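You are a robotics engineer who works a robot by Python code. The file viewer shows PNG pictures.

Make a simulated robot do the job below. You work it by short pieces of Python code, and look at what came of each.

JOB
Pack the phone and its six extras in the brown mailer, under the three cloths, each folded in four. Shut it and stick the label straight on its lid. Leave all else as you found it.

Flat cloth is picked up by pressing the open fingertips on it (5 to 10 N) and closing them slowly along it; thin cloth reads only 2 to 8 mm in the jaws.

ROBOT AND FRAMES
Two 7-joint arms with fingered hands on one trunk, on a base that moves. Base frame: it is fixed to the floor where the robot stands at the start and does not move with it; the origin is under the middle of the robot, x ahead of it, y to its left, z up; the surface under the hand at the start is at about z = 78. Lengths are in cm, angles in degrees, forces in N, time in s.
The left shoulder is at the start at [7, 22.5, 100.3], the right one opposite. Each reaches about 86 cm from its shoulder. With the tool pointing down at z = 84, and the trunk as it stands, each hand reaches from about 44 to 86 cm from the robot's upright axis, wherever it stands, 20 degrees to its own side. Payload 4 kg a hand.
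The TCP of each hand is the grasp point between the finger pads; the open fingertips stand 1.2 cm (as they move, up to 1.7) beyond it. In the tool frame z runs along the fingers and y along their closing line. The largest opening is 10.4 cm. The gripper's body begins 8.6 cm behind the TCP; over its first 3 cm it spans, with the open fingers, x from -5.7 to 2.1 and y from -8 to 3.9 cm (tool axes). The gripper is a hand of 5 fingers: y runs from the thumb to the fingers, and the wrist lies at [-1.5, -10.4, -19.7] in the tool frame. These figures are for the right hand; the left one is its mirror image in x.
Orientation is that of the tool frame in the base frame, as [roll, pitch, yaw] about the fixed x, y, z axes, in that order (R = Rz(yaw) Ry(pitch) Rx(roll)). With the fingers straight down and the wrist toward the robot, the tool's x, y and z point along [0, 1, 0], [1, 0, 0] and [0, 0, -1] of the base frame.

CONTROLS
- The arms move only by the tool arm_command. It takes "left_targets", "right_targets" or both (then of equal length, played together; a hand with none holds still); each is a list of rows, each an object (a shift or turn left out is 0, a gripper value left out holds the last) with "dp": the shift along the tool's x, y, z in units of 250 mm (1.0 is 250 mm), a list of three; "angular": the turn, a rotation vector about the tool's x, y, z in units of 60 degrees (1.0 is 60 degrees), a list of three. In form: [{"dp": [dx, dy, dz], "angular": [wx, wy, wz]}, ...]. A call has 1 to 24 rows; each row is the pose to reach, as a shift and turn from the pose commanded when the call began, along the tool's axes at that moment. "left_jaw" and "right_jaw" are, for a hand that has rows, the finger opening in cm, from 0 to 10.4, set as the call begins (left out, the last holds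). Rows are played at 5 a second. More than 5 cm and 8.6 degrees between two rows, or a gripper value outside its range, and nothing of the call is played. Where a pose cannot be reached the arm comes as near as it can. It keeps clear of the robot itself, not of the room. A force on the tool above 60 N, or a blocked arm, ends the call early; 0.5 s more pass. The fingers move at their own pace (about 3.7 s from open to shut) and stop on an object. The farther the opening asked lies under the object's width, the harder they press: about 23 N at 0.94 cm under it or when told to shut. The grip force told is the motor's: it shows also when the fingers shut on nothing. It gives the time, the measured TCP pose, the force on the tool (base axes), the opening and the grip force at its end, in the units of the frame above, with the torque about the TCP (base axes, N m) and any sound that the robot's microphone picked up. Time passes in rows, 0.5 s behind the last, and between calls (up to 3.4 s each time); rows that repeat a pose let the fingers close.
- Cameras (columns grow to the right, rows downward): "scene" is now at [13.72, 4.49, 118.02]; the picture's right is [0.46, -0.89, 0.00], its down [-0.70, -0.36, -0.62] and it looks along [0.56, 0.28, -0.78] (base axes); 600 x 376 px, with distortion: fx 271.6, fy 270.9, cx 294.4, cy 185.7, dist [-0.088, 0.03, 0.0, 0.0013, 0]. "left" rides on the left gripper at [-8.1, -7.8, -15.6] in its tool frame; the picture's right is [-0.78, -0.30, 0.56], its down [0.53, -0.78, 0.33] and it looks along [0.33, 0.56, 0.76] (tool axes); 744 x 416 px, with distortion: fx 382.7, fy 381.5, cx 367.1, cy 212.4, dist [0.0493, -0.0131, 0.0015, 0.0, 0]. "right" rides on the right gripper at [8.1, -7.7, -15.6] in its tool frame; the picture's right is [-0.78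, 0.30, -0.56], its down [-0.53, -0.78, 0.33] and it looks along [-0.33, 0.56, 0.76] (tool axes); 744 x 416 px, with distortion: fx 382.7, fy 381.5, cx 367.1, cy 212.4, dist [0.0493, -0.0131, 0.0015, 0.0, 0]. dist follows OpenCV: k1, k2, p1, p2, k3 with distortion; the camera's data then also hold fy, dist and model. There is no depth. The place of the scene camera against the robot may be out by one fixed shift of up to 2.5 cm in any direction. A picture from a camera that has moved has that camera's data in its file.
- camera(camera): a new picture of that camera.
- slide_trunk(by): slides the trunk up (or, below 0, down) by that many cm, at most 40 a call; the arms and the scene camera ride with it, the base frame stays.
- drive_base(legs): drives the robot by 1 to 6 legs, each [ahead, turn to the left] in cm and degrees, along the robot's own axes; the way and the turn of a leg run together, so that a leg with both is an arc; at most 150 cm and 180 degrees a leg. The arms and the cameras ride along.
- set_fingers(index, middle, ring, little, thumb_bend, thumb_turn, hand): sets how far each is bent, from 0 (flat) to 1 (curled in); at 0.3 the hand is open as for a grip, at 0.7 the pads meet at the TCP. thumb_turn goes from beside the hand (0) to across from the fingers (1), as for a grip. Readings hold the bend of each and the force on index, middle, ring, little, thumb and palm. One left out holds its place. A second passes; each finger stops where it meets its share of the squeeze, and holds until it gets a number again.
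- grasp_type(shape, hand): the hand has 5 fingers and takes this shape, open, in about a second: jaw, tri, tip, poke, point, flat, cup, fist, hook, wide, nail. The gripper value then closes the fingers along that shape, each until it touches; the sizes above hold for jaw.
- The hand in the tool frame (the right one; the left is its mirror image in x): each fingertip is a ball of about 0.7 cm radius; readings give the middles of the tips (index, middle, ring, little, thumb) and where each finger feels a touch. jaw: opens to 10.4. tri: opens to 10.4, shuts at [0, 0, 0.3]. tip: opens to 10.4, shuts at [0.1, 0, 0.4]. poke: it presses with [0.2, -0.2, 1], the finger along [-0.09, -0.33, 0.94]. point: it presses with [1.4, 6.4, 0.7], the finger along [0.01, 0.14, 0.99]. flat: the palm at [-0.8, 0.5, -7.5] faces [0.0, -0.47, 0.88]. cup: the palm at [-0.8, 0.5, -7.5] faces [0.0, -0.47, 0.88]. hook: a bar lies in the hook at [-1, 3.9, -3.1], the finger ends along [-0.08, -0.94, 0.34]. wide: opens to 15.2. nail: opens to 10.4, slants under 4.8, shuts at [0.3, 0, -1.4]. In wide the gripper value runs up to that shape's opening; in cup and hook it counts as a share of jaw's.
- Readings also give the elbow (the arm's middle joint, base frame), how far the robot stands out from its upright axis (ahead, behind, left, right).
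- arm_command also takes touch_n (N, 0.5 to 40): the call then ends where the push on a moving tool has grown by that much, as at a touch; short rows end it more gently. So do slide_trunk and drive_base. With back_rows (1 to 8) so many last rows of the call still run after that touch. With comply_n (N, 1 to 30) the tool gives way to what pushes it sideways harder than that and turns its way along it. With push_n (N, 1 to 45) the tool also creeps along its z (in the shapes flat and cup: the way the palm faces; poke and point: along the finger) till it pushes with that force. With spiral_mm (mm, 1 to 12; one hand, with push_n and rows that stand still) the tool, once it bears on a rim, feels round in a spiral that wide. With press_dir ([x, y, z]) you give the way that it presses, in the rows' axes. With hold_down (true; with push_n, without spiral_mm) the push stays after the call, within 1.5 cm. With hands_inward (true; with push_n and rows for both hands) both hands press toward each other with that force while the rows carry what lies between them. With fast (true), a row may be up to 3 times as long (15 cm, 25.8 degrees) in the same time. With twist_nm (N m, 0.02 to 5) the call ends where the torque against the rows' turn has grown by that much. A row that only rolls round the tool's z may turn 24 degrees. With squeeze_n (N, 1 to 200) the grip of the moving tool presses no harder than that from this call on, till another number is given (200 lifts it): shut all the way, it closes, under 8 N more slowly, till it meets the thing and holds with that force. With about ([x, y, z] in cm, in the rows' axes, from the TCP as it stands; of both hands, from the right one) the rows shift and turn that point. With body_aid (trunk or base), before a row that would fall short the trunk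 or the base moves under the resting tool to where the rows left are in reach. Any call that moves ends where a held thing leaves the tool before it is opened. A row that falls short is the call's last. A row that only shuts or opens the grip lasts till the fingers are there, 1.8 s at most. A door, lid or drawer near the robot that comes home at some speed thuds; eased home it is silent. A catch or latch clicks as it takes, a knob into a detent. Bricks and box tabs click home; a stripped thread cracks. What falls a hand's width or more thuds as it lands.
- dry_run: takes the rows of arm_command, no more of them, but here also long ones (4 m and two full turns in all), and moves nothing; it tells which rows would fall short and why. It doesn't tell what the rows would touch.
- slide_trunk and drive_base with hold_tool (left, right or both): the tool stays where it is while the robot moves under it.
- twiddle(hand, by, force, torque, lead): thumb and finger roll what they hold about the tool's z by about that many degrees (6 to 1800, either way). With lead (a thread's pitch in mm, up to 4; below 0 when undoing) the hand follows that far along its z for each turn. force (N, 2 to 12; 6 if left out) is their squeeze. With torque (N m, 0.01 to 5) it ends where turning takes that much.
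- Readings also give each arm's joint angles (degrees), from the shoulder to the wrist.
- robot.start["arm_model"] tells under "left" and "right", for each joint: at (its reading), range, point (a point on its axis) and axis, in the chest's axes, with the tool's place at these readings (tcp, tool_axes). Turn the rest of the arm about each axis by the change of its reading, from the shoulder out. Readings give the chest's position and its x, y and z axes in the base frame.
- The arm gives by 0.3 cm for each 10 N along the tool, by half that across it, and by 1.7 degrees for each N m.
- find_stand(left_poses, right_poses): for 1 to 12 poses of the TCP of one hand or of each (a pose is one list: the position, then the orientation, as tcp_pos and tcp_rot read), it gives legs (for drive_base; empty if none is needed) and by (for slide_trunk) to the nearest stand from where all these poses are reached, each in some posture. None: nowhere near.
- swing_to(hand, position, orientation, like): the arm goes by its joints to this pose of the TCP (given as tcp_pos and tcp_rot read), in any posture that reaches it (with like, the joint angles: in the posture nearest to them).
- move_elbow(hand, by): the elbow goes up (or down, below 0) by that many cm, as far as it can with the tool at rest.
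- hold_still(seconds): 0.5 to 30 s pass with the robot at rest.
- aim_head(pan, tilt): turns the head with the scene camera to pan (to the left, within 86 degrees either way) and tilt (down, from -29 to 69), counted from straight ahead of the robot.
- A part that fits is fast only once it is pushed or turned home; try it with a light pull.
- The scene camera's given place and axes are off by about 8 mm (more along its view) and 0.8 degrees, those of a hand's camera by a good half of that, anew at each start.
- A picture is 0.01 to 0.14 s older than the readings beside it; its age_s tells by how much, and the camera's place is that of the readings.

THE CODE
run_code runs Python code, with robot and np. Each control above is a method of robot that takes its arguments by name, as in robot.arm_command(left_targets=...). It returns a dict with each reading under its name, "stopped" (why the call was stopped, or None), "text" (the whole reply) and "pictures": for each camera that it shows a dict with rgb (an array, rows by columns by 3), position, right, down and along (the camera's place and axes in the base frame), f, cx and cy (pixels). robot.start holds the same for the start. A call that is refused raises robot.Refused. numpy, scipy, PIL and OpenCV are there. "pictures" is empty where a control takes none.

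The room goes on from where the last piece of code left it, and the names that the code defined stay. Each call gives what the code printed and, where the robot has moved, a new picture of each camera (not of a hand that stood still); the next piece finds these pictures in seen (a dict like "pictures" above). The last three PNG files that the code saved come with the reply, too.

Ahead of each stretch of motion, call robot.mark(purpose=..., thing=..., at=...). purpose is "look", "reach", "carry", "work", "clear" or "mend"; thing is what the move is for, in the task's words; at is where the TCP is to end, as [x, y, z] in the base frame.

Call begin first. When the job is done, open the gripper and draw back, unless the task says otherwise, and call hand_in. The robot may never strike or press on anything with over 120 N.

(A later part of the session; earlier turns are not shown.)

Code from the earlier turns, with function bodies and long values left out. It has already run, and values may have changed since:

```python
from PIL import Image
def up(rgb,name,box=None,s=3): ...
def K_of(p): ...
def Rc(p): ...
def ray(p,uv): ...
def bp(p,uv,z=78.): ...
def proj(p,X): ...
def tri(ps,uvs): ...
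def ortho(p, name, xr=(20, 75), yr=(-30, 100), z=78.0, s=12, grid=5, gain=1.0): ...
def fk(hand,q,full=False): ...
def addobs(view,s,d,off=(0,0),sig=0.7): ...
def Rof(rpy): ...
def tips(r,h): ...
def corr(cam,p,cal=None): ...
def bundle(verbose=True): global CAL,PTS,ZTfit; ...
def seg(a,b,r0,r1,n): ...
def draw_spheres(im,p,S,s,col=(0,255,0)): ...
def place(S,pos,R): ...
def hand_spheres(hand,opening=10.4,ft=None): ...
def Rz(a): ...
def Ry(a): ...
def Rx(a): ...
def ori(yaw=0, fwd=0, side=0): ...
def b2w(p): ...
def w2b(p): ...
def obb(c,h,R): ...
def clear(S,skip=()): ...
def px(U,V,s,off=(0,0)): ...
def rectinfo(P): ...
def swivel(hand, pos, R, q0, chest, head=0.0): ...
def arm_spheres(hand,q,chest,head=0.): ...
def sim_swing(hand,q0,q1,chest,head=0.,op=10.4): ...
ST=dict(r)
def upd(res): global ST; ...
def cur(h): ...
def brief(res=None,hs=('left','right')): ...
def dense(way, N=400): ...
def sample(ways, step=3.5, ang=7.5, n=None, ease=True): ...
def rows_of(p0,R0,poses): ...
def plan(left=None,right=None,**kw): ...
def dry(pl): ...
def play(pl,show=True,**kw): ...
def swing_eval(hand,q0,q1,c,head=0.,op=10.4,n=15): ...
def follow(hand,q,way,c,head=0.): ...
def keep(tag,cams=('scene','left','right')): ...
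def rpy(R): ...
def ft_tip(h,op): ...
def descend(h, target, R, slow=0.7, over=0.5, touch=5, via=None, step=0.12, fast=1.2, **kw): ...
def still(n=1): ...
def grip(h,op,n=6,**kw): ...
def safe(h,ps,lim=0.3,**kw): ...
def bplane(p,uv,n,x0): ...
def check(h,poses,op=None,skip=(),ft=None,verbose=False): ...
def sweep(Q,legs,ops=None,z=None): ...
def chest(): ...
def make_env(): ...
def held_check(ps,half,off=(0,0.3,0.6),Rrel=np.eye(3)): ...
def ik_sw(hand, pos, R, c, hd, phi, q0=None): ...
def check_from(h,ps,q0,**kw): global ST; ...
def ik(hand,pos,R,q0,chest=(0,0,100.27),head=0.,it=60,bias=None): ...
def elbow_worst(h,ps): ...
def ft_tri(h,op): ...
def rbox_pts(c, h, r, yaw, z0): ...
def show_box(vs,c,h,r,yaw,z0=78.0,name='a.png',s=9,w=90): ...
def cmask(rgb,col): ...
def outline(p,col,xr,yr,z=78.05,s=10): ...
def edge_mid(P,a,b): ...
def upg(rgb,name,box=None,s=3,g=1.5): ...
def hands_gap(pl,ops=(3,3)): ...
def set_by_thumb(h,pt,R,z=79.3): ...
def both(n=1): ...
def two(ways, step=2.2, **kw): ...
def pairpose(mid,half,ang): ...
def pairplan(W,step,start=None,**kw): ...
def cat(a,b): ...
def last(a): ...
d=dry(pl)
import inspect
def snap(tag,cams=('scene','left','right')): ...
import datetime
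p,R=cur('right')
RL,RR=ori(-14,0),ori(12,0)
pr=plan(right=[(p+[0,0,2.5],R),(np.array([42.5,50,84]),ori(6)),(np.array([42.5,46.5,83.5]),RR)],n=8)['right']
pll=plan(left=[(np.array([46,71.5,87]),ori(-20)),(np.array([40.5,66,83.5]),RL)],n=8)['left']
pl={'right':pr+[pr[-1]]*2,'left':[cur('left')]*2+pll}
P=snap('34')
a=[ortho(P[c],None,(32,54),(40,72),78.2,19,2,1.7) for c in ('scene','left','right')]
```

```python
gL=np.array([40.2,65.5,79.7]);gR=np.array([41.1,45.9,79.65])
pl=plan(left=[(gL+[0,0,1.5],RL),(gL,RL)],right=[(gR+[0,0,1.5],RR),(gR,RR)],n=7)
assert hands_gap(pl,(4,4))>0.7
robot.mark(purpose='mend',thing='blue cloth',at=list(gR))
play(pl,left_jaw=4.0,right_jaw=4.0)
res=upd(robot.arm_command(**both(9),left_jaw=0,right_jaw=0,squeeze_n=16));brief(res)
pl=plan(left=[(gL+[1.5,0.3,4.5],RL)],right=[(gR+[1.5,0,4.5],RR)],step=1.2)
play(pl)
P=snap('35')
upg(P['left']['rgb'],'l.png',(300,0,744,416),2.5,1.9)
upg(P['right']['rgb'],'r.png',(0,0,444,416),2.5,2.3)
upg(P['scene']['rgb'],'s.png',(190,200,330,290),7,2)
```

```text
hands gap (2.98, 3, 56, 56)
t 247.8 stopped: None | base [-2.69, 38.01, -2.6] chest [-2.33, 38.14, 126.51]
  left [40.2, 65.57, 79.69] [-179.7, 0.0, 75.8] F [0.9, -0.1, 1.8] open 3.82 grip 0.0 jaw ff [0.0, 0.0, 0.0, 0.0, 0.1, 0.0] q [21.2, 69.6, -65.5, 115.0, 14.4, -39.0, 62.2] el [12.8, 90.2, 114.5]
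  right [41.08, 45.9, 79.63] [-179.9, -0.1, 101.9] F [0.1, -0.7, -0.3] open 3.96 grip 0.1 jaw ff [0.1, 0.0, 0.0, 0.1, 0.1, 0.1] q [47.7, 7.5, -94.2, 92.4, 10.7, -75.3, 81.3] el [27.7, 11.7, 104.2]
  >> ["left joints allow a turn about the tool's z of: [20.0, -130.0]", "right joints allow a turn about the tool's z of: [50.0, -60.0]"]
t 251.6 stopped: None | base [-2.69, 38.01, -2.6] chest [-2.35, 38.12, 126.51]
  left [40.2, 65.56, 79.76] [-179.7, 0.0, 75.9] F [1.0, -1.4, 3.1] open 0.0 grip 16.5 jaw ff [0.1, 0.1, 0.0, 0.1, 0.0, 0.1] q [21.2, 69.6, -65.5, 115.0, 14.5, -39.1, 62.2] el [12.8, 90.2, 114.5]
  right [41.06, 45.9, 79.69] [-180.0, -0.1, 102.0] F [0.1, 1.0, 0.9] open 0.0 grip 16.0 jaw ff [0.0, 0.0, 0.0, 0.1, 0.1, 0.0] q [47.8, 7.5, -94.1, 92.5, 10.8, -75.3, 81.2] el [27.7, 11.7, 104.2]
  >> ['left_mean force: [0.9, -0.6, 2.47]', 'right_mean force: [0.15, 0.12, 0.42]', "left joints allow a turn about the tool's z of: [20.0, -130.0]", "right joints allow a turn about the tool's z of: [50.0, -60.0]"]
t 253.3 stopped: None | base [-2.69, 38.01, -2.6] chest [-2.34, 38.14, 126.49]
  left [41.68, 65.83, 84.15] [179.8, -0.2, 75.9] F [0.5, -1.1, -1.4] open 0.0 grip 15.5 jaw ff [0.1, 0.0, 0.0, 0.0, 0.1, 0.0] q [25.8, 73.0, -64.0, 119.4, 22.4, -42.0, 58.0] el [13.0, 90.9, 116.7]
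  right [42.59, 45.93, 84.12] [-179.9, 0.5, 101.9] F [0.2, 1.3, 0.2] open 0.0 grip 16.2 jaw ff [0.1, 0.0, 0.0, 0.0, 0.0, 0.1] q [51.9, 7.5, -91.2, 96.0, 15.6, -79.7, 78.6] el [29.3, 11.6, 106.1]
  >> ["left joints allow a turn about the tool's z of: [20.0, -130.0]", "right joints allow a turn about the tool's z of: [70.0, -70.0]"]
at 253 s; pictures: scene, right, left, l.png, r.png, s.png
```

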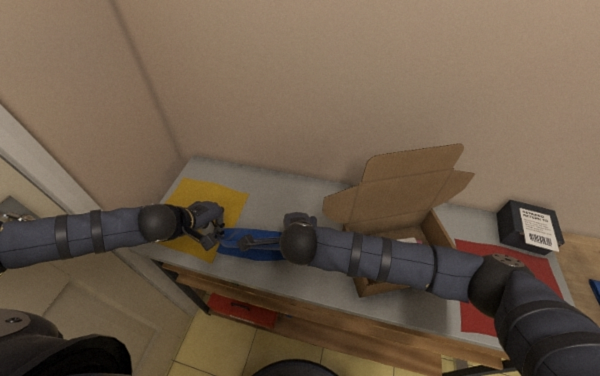

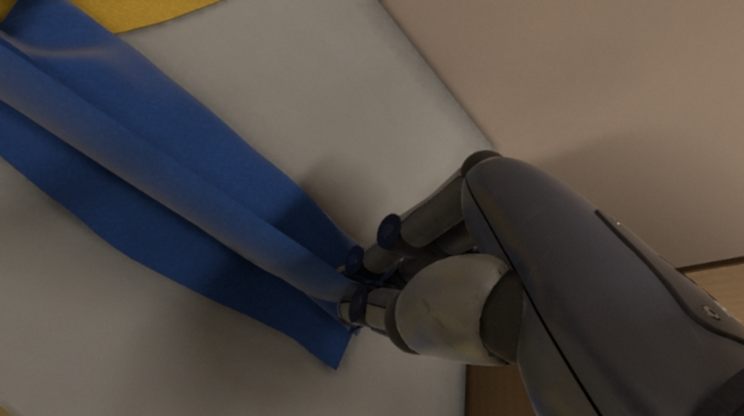

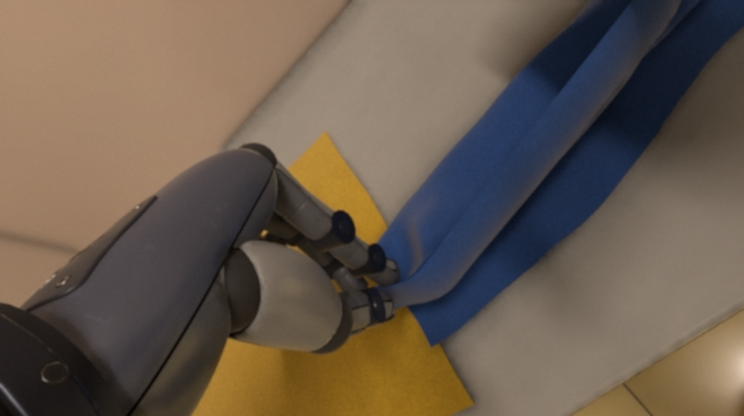

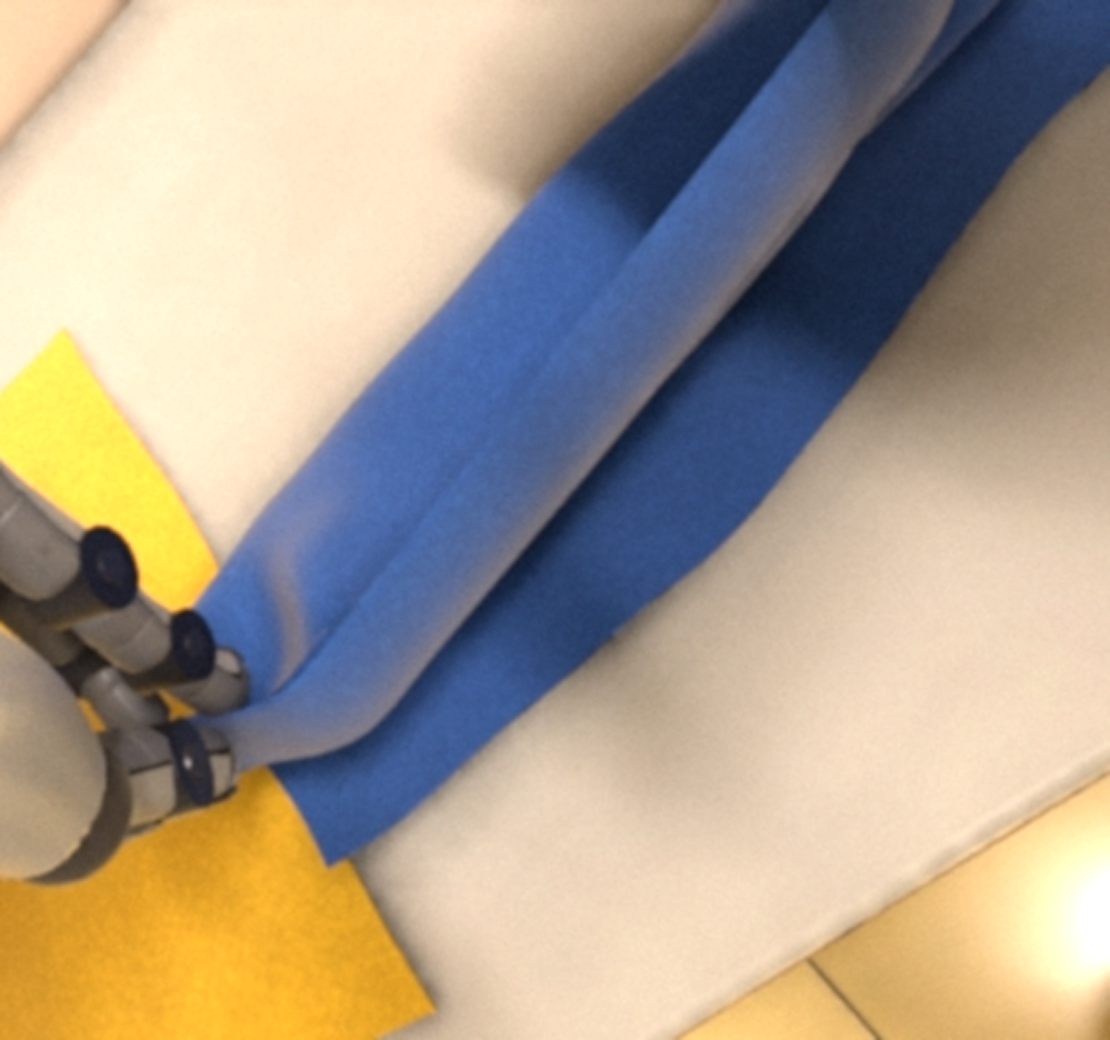

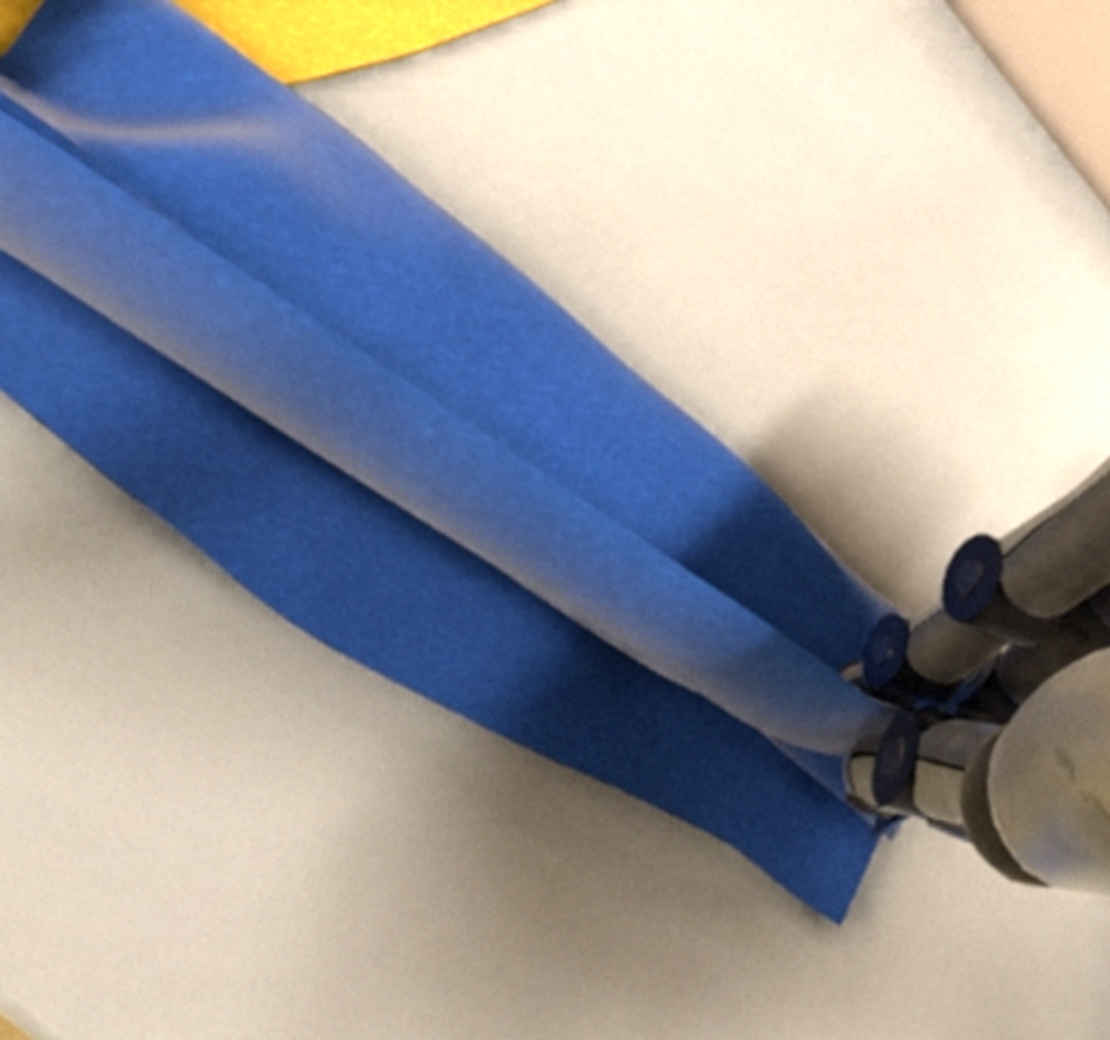

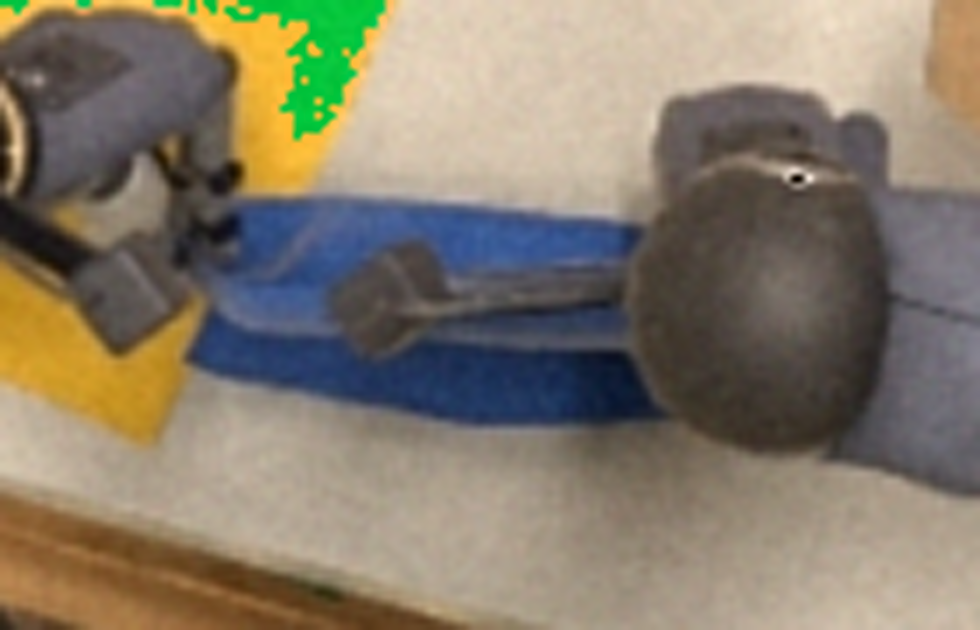

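```python
def upg(rgb,name,box=None,s=3,g=1.5): up(np.clip(rgb.astype(float)*g,0,255).astype(np.uint8),name,box,s)
half=np.linalg.norm(cur('left')[0]-cur('right')[0])/2;print(half)
for dy,yr,x0 in ((0,12,52),(0.8,12,52),(0,25,52),(0.5,22,51),(0,20,50)):
    RL=ori(-14,0);RR=ori(yr,0)
    W=[([42.5,55.9+dy,93],0,RL,RR),([44,55.9+dy,100.5],0,RL,RR),([x0,55.9+dy,101.5],0,RL,RR),([x0-3,55.9+dy,99.5],0,RL,RR),([x0-12,55.5,89],0,RL,ori(yr*.5+6)),([x0-18,55.3,81],0,RL,ori(12))]
    pl=pairplan(W,step=2.0)
    print(dy,yr,x0);check('right',pl['right'],op=0);check('left',pl['left'],op=0);elbow_worst('left',pl['left']);hands_gap(pl,(0,0))
```

```text
9.960409128143281
0 12 52
right 28 rows; hand (0.84, 'wingL5', 42, 18) arm (7.11, 'wingL5', 16, 0) ikerr 0.02 q [ 45.   9. -98. 105.   6. -86.  87.] elbow [ 26.  11. 103.]
left 28 rows; hand (16.01, 'wall', 35, 12) arm (1.48, 'wallL', 5, 7) ikerr 0.01 q [ 14.  76. -66. 125.   1. -42.  75.] elbow [ 10.  92. 117.]
worst elbow (1.45, 'wallL', 8, 8, np.float64(30.6))
hands gap (3.13, 0, 56, 56)
0.8 12 52
right 28 rows; hand (1.11, 'wingL5', 41, 19) arm (7.15, 'wingL5', 16, 0) ikerr 0.02 q [ 45.   9. -98. 105.   6. -86.  86.] elbow [ 26.  11. 103.]
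left 28 rows; hand (16.08, 'wall', 35, 12) arm (1.35, 'wallL', 5, 7) ikerr 0.02 q [ 13.  76. -66. 125.   1. -42.  75.] elbow [ 10.  92. 117.]
worst elbow (1.37, 'wallL', 8, 8, np.float64(30.9))
hands gap (3.13, 0, 56, 56)
0 25 52
right 28 rows; hand (1.19, 'wingL5', 40, 0) arm (6.7, 'wingL5', 16, 1) ikerr 0.02 q [ 45.   9. -98. 105.   6. -86.  87.] elbow [ 26.  11. 103.]
left 28 rows; hand (16.01, 'wall', 35, 12) arm (1.48, 'wallL', 5, 7) ikerr 0.01 q [ 14.  76. -66. 125.   1. -42.  75.] elbow [ 10.  92. 117.]
worst elbow (1.45, 'wallL', 8, 8, np.float64(30.6))
hands gap (3.21, 27, 56, 56)
0.5 22 51
right 27 rows; hand (1.25, 'wingL5', 40, 0) arm (6.88, 'wingL5', 16, 1) ikerr 0.02 q [ 44.   9. -99. 106.   5. -87.  88.] elbow [ 26.  11. 103.]
left 27 rows; hand (17.53, 'wall', 35, 12) arm (1.39, 'wallL', 5, 7) ikerr 0.01 q [ 13.  77. -67. 127.  -1. -42.  77.] elbow [ 10.  92. 118.]
worst elbow (1.42, 'wallL', 8, 8, np.float64(31.0))
hands gap (3.21, 26, 56, 56)
0 20 50
right 27 rows; hand (1.17, 'wingL5', 40, 0) arm (6.88, 'wingL5', 16, 1) ikerr 0.02 q [  44.    9. -100.  107.    5.  -88.   89.] elbow [ 26.  11. 103.]
left 27 rows; hand (17.98, 'wall', 35, 11) arm (1.48, 'wallL', 5, 7) ikerr 0.01 q [ 12.  78. -69. 128.  -4. -42.  79.] elbow [ 10.  92. 118.]
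worst elbow (1.42, 'wallL', 9, 19, np.float64(30.2))
hands gap (3.21, 26, 56, 56)
at 253 s; pictures: none, as the robot has not moved
```

```python
RL=ori(-14,0);RR=ori(22,0)
pl=pairplan([([42.0,56.2,92],0,RL,ori(16)),([45,56.4,100.0],0,RL,RR),([51.5,56.4,101.2],0,RL,RR)],step=2.2)
safe('right',pl['right'],op=0,lim=.8);safe('left',pl['left'],op=0);dry(pl)
robot.mark(purpose='mend',thing='blue cloth',at=list(pl['right'][-1][0]))
play(pl)
P=snap('36')
upg(P['scene']['rgb'],'s.png',(170,130,370,290),5,1.6)
```

```text
right 12 rows; hand (1.27, 'wingL5', 40, 0) arm (7.25, 'wingL5', 16, 0) ikerr 0.02 q [ 70.   7. -76.  93.  39. -80.  56.] elbow [ 34.  12. 115.]
left 12 rows; hand (16.14, 'wall', 35, 11) arm (1.47, 'wallL', 5, 6) ikerr 0.01 q [ 50.  70. -53. 115.  58. -62.  33.] elbow [ 18.  90. 119.]
dry: every row is in reach
left fingertips at the last pose, as now bent (base frame): [[51.3, 65.5, 100.9], [52.2, 67.4, 100.7], [52.2, 69.0, 101.2], [52.7, 70.5, 102.4], [50.4, 66.8, 100.8]]
right fingertips at the last pose, as now bent (base frame): [[51.6, 47.4, 100.7], [52.2, 45.2, 100.7], [52.6, 43.7, 101.1], [53.3, 42.5, 102.4], [50.9, 46.2, 100.8]]
t 256.2 stopped: None | base [-2.69, 38.01, -2.6] chest [-2.36, 38.12, 126.37]
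  left [51.56, 66.35, 101.18] [-179.7, 0.1, 75.9] F [-1.3, -2.2, -1.5] open 0.0 grip 16.3 jaw ff [0.0, 0.0, 0.1, 0.1, 0.0, 0.0] q [51.0, 69.9, -54.1, 114.8, 58.9, -62.3, 33.3] el [18.0, 90.1, 119.2]
  right [51.48, 46.35, 101.21] [-180.0, 0.0, 112.1] F [1.1, 1.6, -0.7] open 0.0 grip 15.9 jaw ff [0.1, 0.0, 0.0, 0.0, 0.0, 0.1] q [70.0, 7.3, -76.5, 93.2, 39.7, -80.2, 56.2] el [34.5, 11.4, 115.5]
  >> ["left joints allow a turn about the tool's z of: [190.0, -140.0]", "right joints allow a turn about the tool's z of: [90.0, -120.0]"]
at 256 s; pictures: scene, right, left, s.png
```

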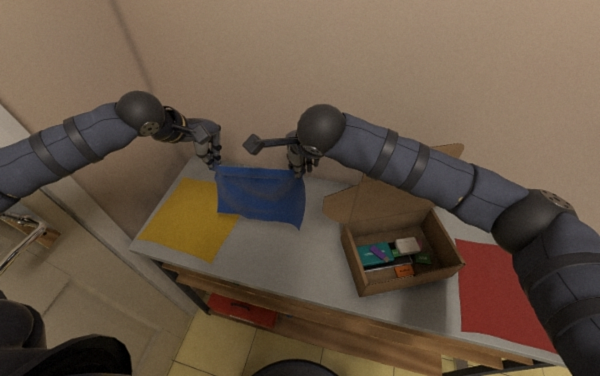

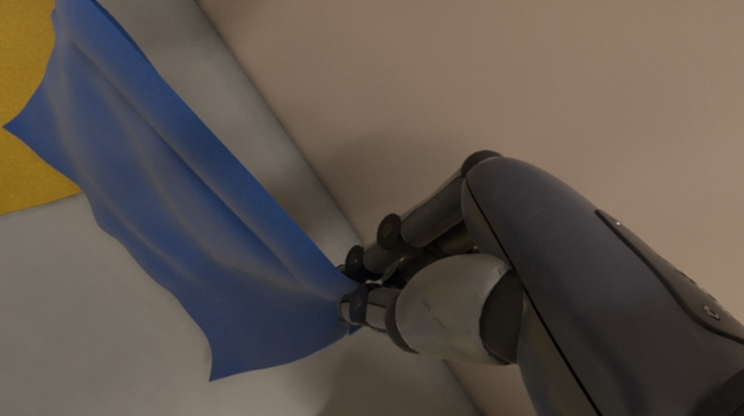

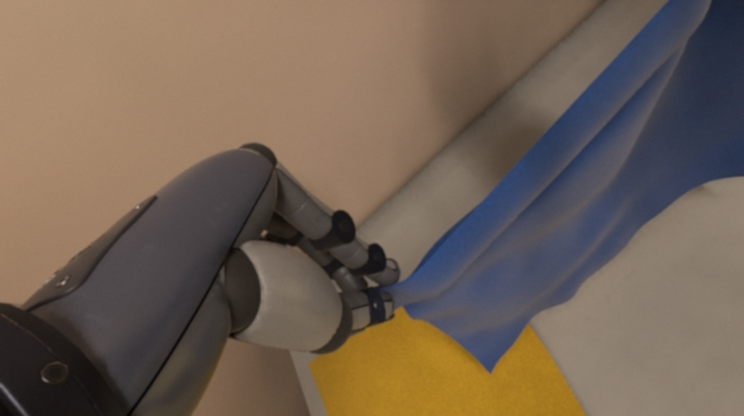

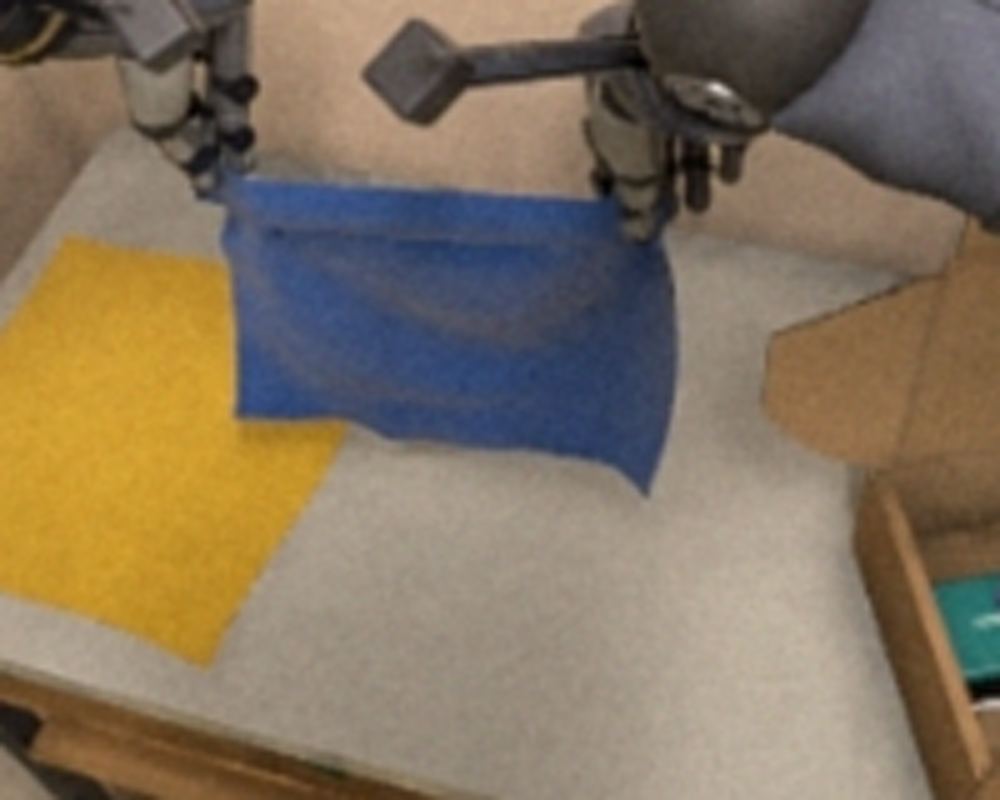

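```python
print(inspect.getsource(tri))
print(tri([(P['left'],(491,373)),(P['right'],(3,126)),(P['scene'],(217.3,213.2))]))
print(tri([(P['right'],(210,380)),(P['scene'],(299.5,229.3))]))
print(tri([(P['left'],(565,303)),(P['right'],(100,225)),(P['scene'],(247,217.5))]))
```

```text
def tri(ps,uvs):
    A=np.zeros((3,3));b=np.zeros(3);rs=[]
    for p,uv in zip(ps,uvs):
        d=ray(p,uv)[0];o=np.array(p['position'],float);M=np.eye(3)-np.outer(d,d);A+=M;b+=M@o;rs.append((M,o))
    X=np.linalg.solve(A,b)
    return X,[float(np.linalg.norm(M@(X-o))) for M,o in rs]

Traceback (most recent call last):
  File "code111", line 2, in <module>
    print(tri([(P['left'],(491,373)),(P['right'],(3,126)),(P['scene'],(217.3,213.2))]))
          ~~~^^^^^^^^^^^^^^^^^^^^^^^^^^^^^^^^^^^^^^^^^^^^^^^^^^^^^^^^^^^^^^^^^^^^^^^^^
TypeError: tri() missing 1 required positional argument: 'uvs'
at 256 s; pictures: none, as the robot has not moved
```

```python
print(tri([P['left'],P['right'],P['scene']],[(491,373),(3,126),(217.3,213.2)]))
print(tri([P['right'],P['scene']],[(210,380),(299.5,229.3)]))
print(tri([P['left'],P['right'],P['scene']],[(565,303),(100,225),(247,217.5)]))
```

```text
(array([48.18, 68.67, 83.59]), [0.0682907726344273, 0.21759372480984923, 0.1555337361365798])
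(array([47.66, 45.28, 82.48]), [0.11866125935624244, 0.11866125935623764])
(array([49.05, 60.39, 81.9 ]), [0.25632620035004444, 0.24361915549923155, 0.15246996447616298])
at 256 s; pictures: none, as the robot has not moved
```

```python
upg(P['left']['rgb'],'l.png',(360,0,744,390),3,2.0)
upg(P['right']['rgb'],'r.png',(0,0,400,400),3,2.2)
upg(P['scene']['rgb'],'s.png',(200,150,320,240),10,2.2)
print(ST['left_fingertips'],ST['right_fingertips'],ST['left_bend of fingers'] if 'left_bend of fingers' in ST else [k for k in ST if 'bend' in k])
```

```text
[[-0.84, 0.0, 0.28], [1.2, 0.42, 0.54], [2.73, 0.01, 0.01], [4.33, 0.06, -1.15], [0.14, -1.18, 0.3]] [[0.97, 0.47, 0.49], [-1.35, 0.19, 0.43], [-2.79, -0.03, 0.1], [-4.21, 0.17, -1.26], [-0.03, -0.63, 0.39]] ['left_bend', 'right_bend']
at 256 s; pictures: l.png, r.png, s.png
```

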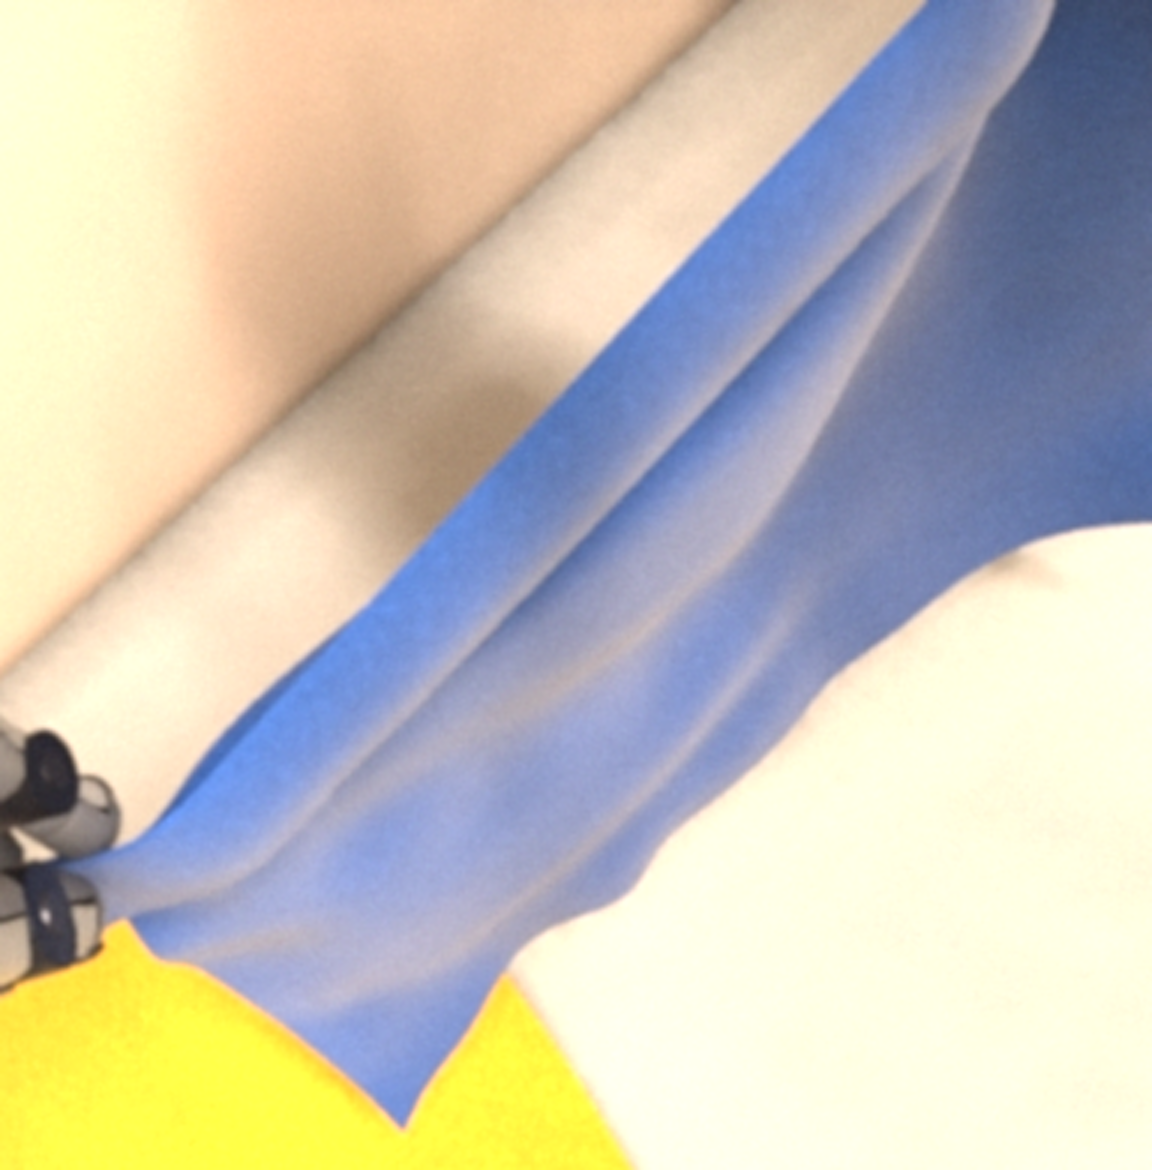

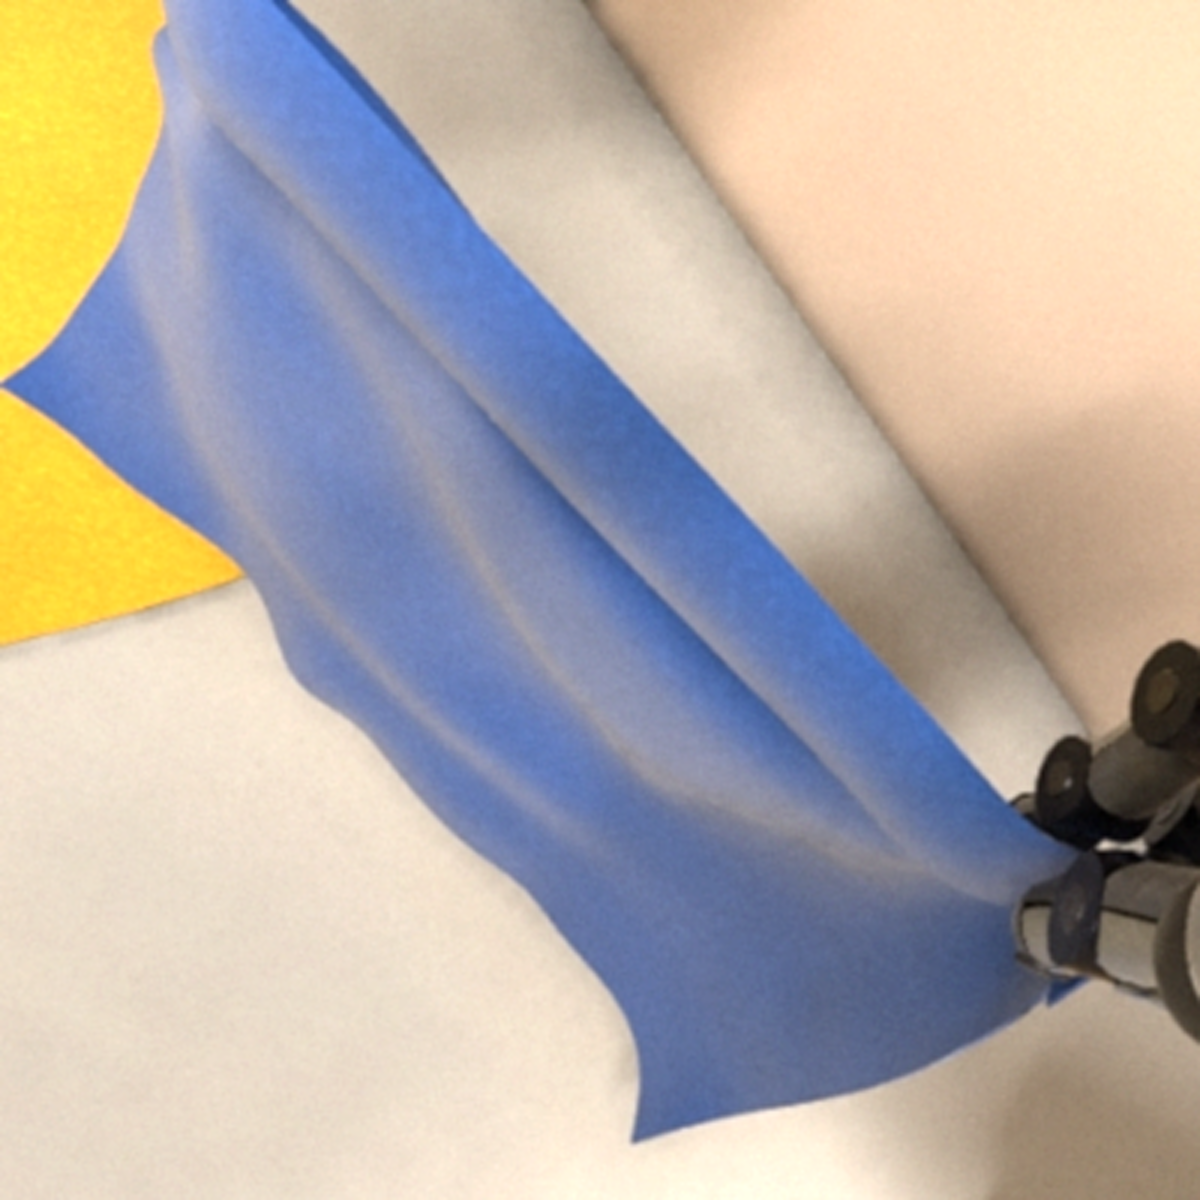

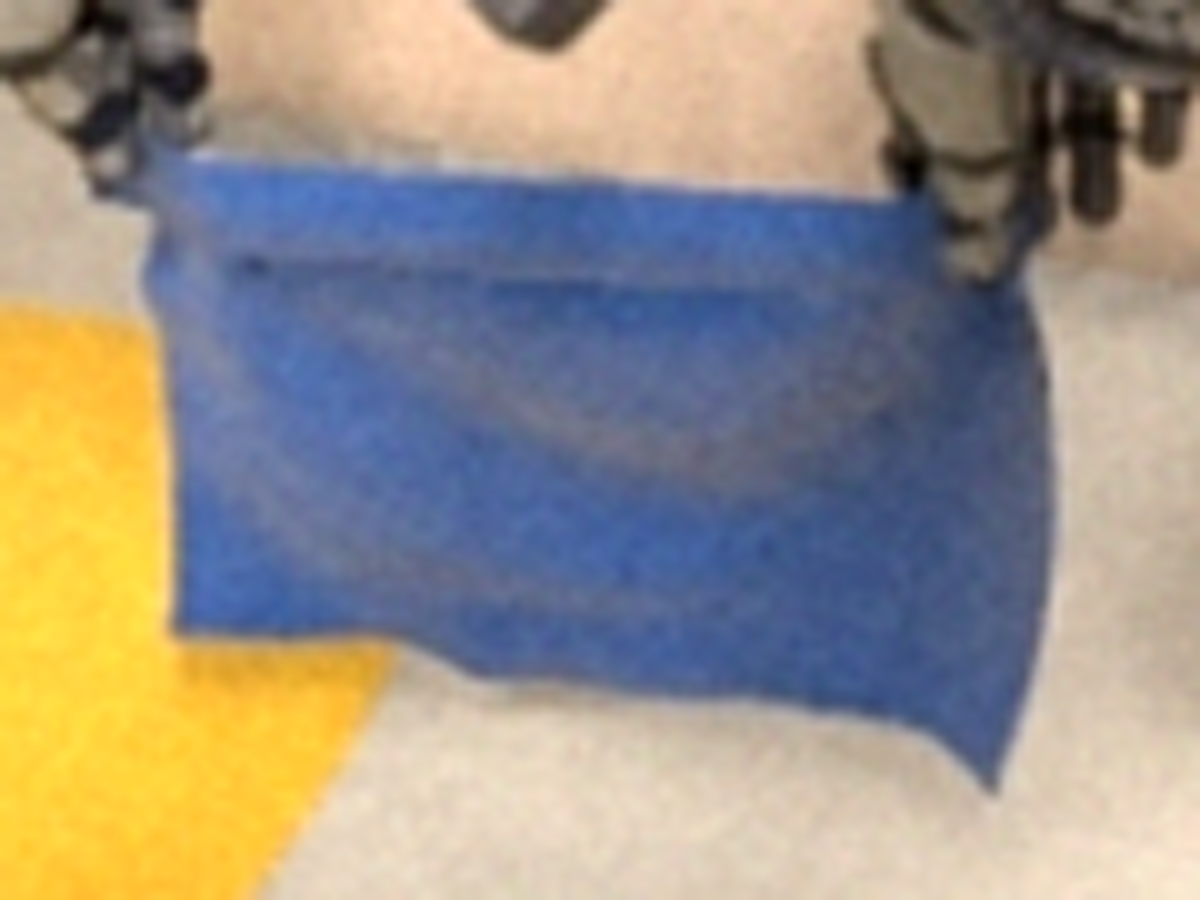

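```python
q=ST['right_joint angles'];c,hd=chest()
for fwd in (0,15,25):
  for yaw in (12,25):
    print('fwd',fwd,'yaw',yaw)
    for y in (45,46.5,48,49.5):
        row=[]
        for x in (45,48,51,54,57):
            R=ori(yaw,fwd);p=np.array([x,y,80.5]);qq,e,el=ik('right',p,R,q,c,hd)
            S=place(hand_spheres('right',2),p,R)
            a=clear(S,('table',))[0];b=clear(arm_spheres('right',qq,c,hd),())[0]
            row.append('%5.1f/%4.1f%s'%(a,b,'!' if e>.2 else ' '))
        print('  y',y,*row)
```

```text
fwd 0 yaw 12
  y 45   1.5/ 8.2    0.1/ 5.2   -0.4/ 2.3   -1.3/-0.5   -2.4/-2.4 
  y 46.5   2.4/ 8.4    1.2/ 5.6    0.8/ 2.8    0.1/ 0.3   -1.0/-1.0 
  y 48   3.6/ 8.9    2.5/ 6.1    2.2/ 3.6    1.5/ 1.5    0.5/-0.7 
  y 49.5   4.8/ 9.0    3.9/ 6.5    3.7/ 4.0    2.8/ 1.7    2.0/-0.2 
fwd 0 yaw 25
  y 45   1.0/ 7.0   -0.8/ 4.0   -1.7/ 1.1   -3.2/-1.8   -3.4/-3.4 
  y 46.5   1.9/ 7.0    0.4/ 4.0   -0.4/ 1.1   -1.7/-1.7   -2.7/-2.7 
  y 48   3.1/ 7.2    1.8/ 4.3    0.9/ 1.6   -0.8/-0.8   -1.5/-1.5 
  y 49.5   4.4/ 7.7    3.2/ 4.9    2.2/ 2.4    0.4/ 0.4   -0.1/-1.4 
fwd 15 yaw 12
  y 45   1.8/ 9.3    0.9/ 8.9    0.1/ 6.7   -0.8/ 3.7   -1.9/ 0.7 
  y 46.5   2.9/ 9.6    2.1/ 9.2    1.2/ 6.9    0.4/ 4.0   -0.5/ 1.1 
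  y 48   3.9/10.0    3.1/ 9.6    2.3/ 7.2    1.8/ 4.5    1.0/ 1.9 
  y 49.5   5.1/10.2    4.4/10.0    3.6/ 7.8    3.2/ 5.2    2.4/ 2.8 
fwd 15 yaw 25
  y 45   1.7/ 8.5    0.5/ 8.1   -1.0/ 5.7   -2.5/ 2.8   -3.0/ 0.0 
  y 46.5   2.7/ 8.9    1.4/ 8.3    0.2/ 5.3   -1.6/ 2.4   -3.0/-0.5 
  y 48   3.6/ 9.0    2.3/ 8.3    1.1/ 5.3   -0.3/ 2.3   -1.7/-0.7 
  y 49.5   4.8/ 9.3    3.5/ 8.4    2.4/ 5.5    1.0/ 2.5   -0.3/-0.2 
fwd 25 yaw 12
  y 45   2.5/ 8.2    1.2/ 7.2    0.8/ 6.7    0.2/ 6.2   -0.7/ 3.2 
  y 46.5   3.3/ 8.4    2.4/ 7.5    1.9/ 7.0    1.3/ 6.3    0.2/ 3.4 
  y 48   4.3/ 8.8    3.5/ 8.0    3.0/ 7.5    2.5/ 6.7    1.4/ 3.8 
  y 49.5   5.3/ 9.2    4.7/ 8.6    4.1/ 8.2    3.6/ 7.2    2.7/ 4.5 
fwd 25 yaw 25
  y 45   1.9/ 6.7    0.8/ 5.7   -0.0/ 5.3   -1.0/ 5.2   -2.5/ 2.6 
  y 46.5   2.9/ 7.1    1.8/ 6.2    0.8/ 5.8   -0.0/ 4.9   -1.8/ 2.1 
  y 48   3.9/ 7.6    3.0/ 6.7    2.0/ 6.3    0.6/ 4.7   -1.2/ 1.7 
  y 49.5   5.0/ 7.7    4.0/ 6.9    2.9/ 6.6    1.6/ 4.7   -0.1/ 1.7
at 256 s; pictures: none, as the robot has not moved
```

```python
W=[([44,55.5,103],0,ori(-14,-8),ori(14,-8)),([36.5,53.7,102.3],0,ori(-14,-15),ori(12,-15)),([35.8,53.6,100],1,ori(-14,-15),ori(12,-15)),([38.5,54.2,96],2,ori(-13,-12),ori(12,-12)),([46,56.2,88],2,ori(-13,5),ori(12,8)),([53,57.4,81.0],2,ori(-13,15),ori(12,20))]
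p1=pairplan(W[:3],step=2.4);p2=pairplan(W[3:],step=1.7,start=last(p1))
pl=cat(p1,p2);print(len(p1['left']),len(p2['left']))
safe('right',pl['right'],op=0,lim=.8);safe('left',pl['left'],op=0);elbow_worst('left',pl['left']);assert hands_gap(pl,(0,0))>1;d=dry(pl)
assert 'every row is in reach' in d['text']
robot.mark(purpose='mend',thing='blue cloth',at=list(pl['right'][-1][0]))
play(p1);play(p2)
P=snap('37')
upg(P['scene']['rgb'],'s.png',(170,170,340,290),6,1.7)
a=[ortho(P[c],None,(26,60),(38,74),78.2,16,2,1.7) for c in ('scene','left','right')]
Image.fromarray(np.concatenate(a,1)).save('o.png')
```

```text
9 17
right 26 rows; hand (0.36, 'wingL5', 40, 16) arm (1.91, 'wingL5', 16, 25) ikerr 0.01 q [ 52.   3. -97.  75.  -7. -61.  91.] elbow [ 29.  14. 106.]
Traceback (most recent call last):
  File "code115", line 4, in <module>
    safe('right',pl['right'],op=0,lim=.8);safe('left',pl['left'],op=0);elbow_worst('left',pl['left']);assert hands_gap(pl,(0,0))>1;d=dry(pl)
    ~~~~^^^^^^^^^^^^^^^^^^^^^^^^^^^^^^^^^
  File "code20", line 3, in safe
    a,b,e=check(h,ps,**kw); assert a>lim and b>lim and e<0.3,'unsafe'
                                   ^^^^^^^^^^^^^^^^^^^^^^^^^
AssertionError: unsafe
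at 256 s; pictures: none, as the robot has not moved
```

```python
W=[([44,56.5,103],0,ori(-14,-8),ori(14,-8)),([36.5,54.4,102.3],0,ori(-14,-15),ori(12,-15)),([35.8,54.3,100],1,ori(-14,-15),ori(12,-15)),([38.5,55.2,96],2,ori(-13,-12),ori(11,-10)),([45.5,57.3,88.3],2,ori(-14,5),ori(10,10)),([53,57.8,81.0],2,ori(-14,15),ori(10,20))]
p1=pairplan(W[:3],step=2.4);p2=pairplan(W[3:],step=1.7,start=last(p1))
pl=cat(p1,p2);print(len(p1['left']),len(p2['left']))
safe('right',pl['right'],op=0,lim=.9);safe('left',pl['left'],op=0);elbow_worst('left',pl['left']);assert hands_gap(pl,(0,0))>1;d=dry(pl)
assert 'every row is in reach' in d['text']
robot.mark(purpose='mend',thing='blue cloth',at=list(pl['right'][-1][0]))
play(p1);play(p2)
P=snap('37')
upg(P['scene']['rgb'],'s.png',(170,170,340,290),6,1.7)
a=[ortho(P[c],None,(26,60),(38,74),78.2,16,2,1.7) for c in ('scene','left','right')]
Image.fromarray(np.concatenate(a,1)).save('o.png')
```

```text
9 17
right 26 rows; hand (1.63, 'wingL5', 40, 17) arm (2.57, 'wingL5', 16, 25) ikerr 0.01 q [ 53.   1. -99.  74.  -6. -63.  94.] elbow [ 30.  15. 106.]
left 26 rows; hand (16.12, 'wall', 35, 25) arm (1.55, 'wallL', 5, 8) ikerr 0.02 q [ 25.  62. -60.  97.   7. -23.  64.] elbow [ 15.  88. 112.]
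worst elbow (1.44, 'wallL', 8, 7, np.float64(26.7))
hands gap (1.17, 6, 56, 56)
dry: every row is in reach
left fingertips at the last pose, as now bent (base frame): [[52.5, 66.9, 80.7], [53.5, 68.8, 80.6], [53.3, 70.4, 81.0], [53.5, 72.0, 82.2], [51.7, 68.1, 80.3]]
right fingertips at the last pose, as now bent (base frame): [[53.8, 49.0, 80.7], [53.9, 46.7, 80.6], [53.9, 45.1, 80.9], [53.9, 43.7, 82.2], [52.9, 47.8, 80.4]]
t 259.7 stopped: None | base [-2.69, 38.01, -2.6] chest [-2.34, 38.11, 126.37]
  left [35.59, 64.19, 99.91] [-165.4, 0.2, 76.4] F [0.5, -1.2, -0.1] open 0.0 grip 16.0 jaw ff [0.0, 0.0, 0.0, 0.1, 0.0, 0.0] q [46.6, 81.2, -55.5, 138.4, 63.5, -73.1, 47.3] el [13.0, 92.3, 122.6]
  right [36.03, 44.33, 100.01] [-165.0, -0.4, 101.8] F [-0.6, 1.4, 1.9] open 0.0 grip 16.0 jaw ff [0.0, 0.1, 0.1, 0.0, 0.0, 0.1] q [73.6, 7.8, -84.4, 112.9, 54.0, -97.6, 85.3] el [35.0, 11.2, 117.3]
  >> ["left joints allow a turn about the tool's z of: [220.0, -110.0]", "right joints allow a turn about the tool's z of: [100.0, -220.0]"]
t 263.6 stopped: None | base [-2.69, 38.01, -2.6] chest [-2.35, 38.11, 126.41]
  left [52.6, 67.77, 80.99] [165.3, -0.3, 75.6] F [-0.1, -0.9, 0.6] open 0.0 grip 16.2 jaw ff [0.1, 0.1, 0.0, 0.0, 0.1, 0.1] q [24.9, 62.2, -59.6, 97.1, 7.9, -23.5, 62.0] el [15.2, 88.2, 111.5]
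  right [53.32, 47.83, 80.97] [160.3, 0.5, 100.0] F [0.7, 1.2, -2.3] open 0.0 grip 16.3 jaw ff [0.1, 0.1, 0.0, 0.1, 0.0, 0.1] q [59.1, -0.3, -107.7, 74.0, -0.2, -63.2, 100.5] el [31.6, 15.9, 109.0]
  >> ["left joints allow a turn about the tool's z of: [20.0, -230.0]", "right joints allow a turn about the tool's z of: [50.0, -130.0]"]
at 264 s; pictures: scene, right, left, s.png, o.png
```

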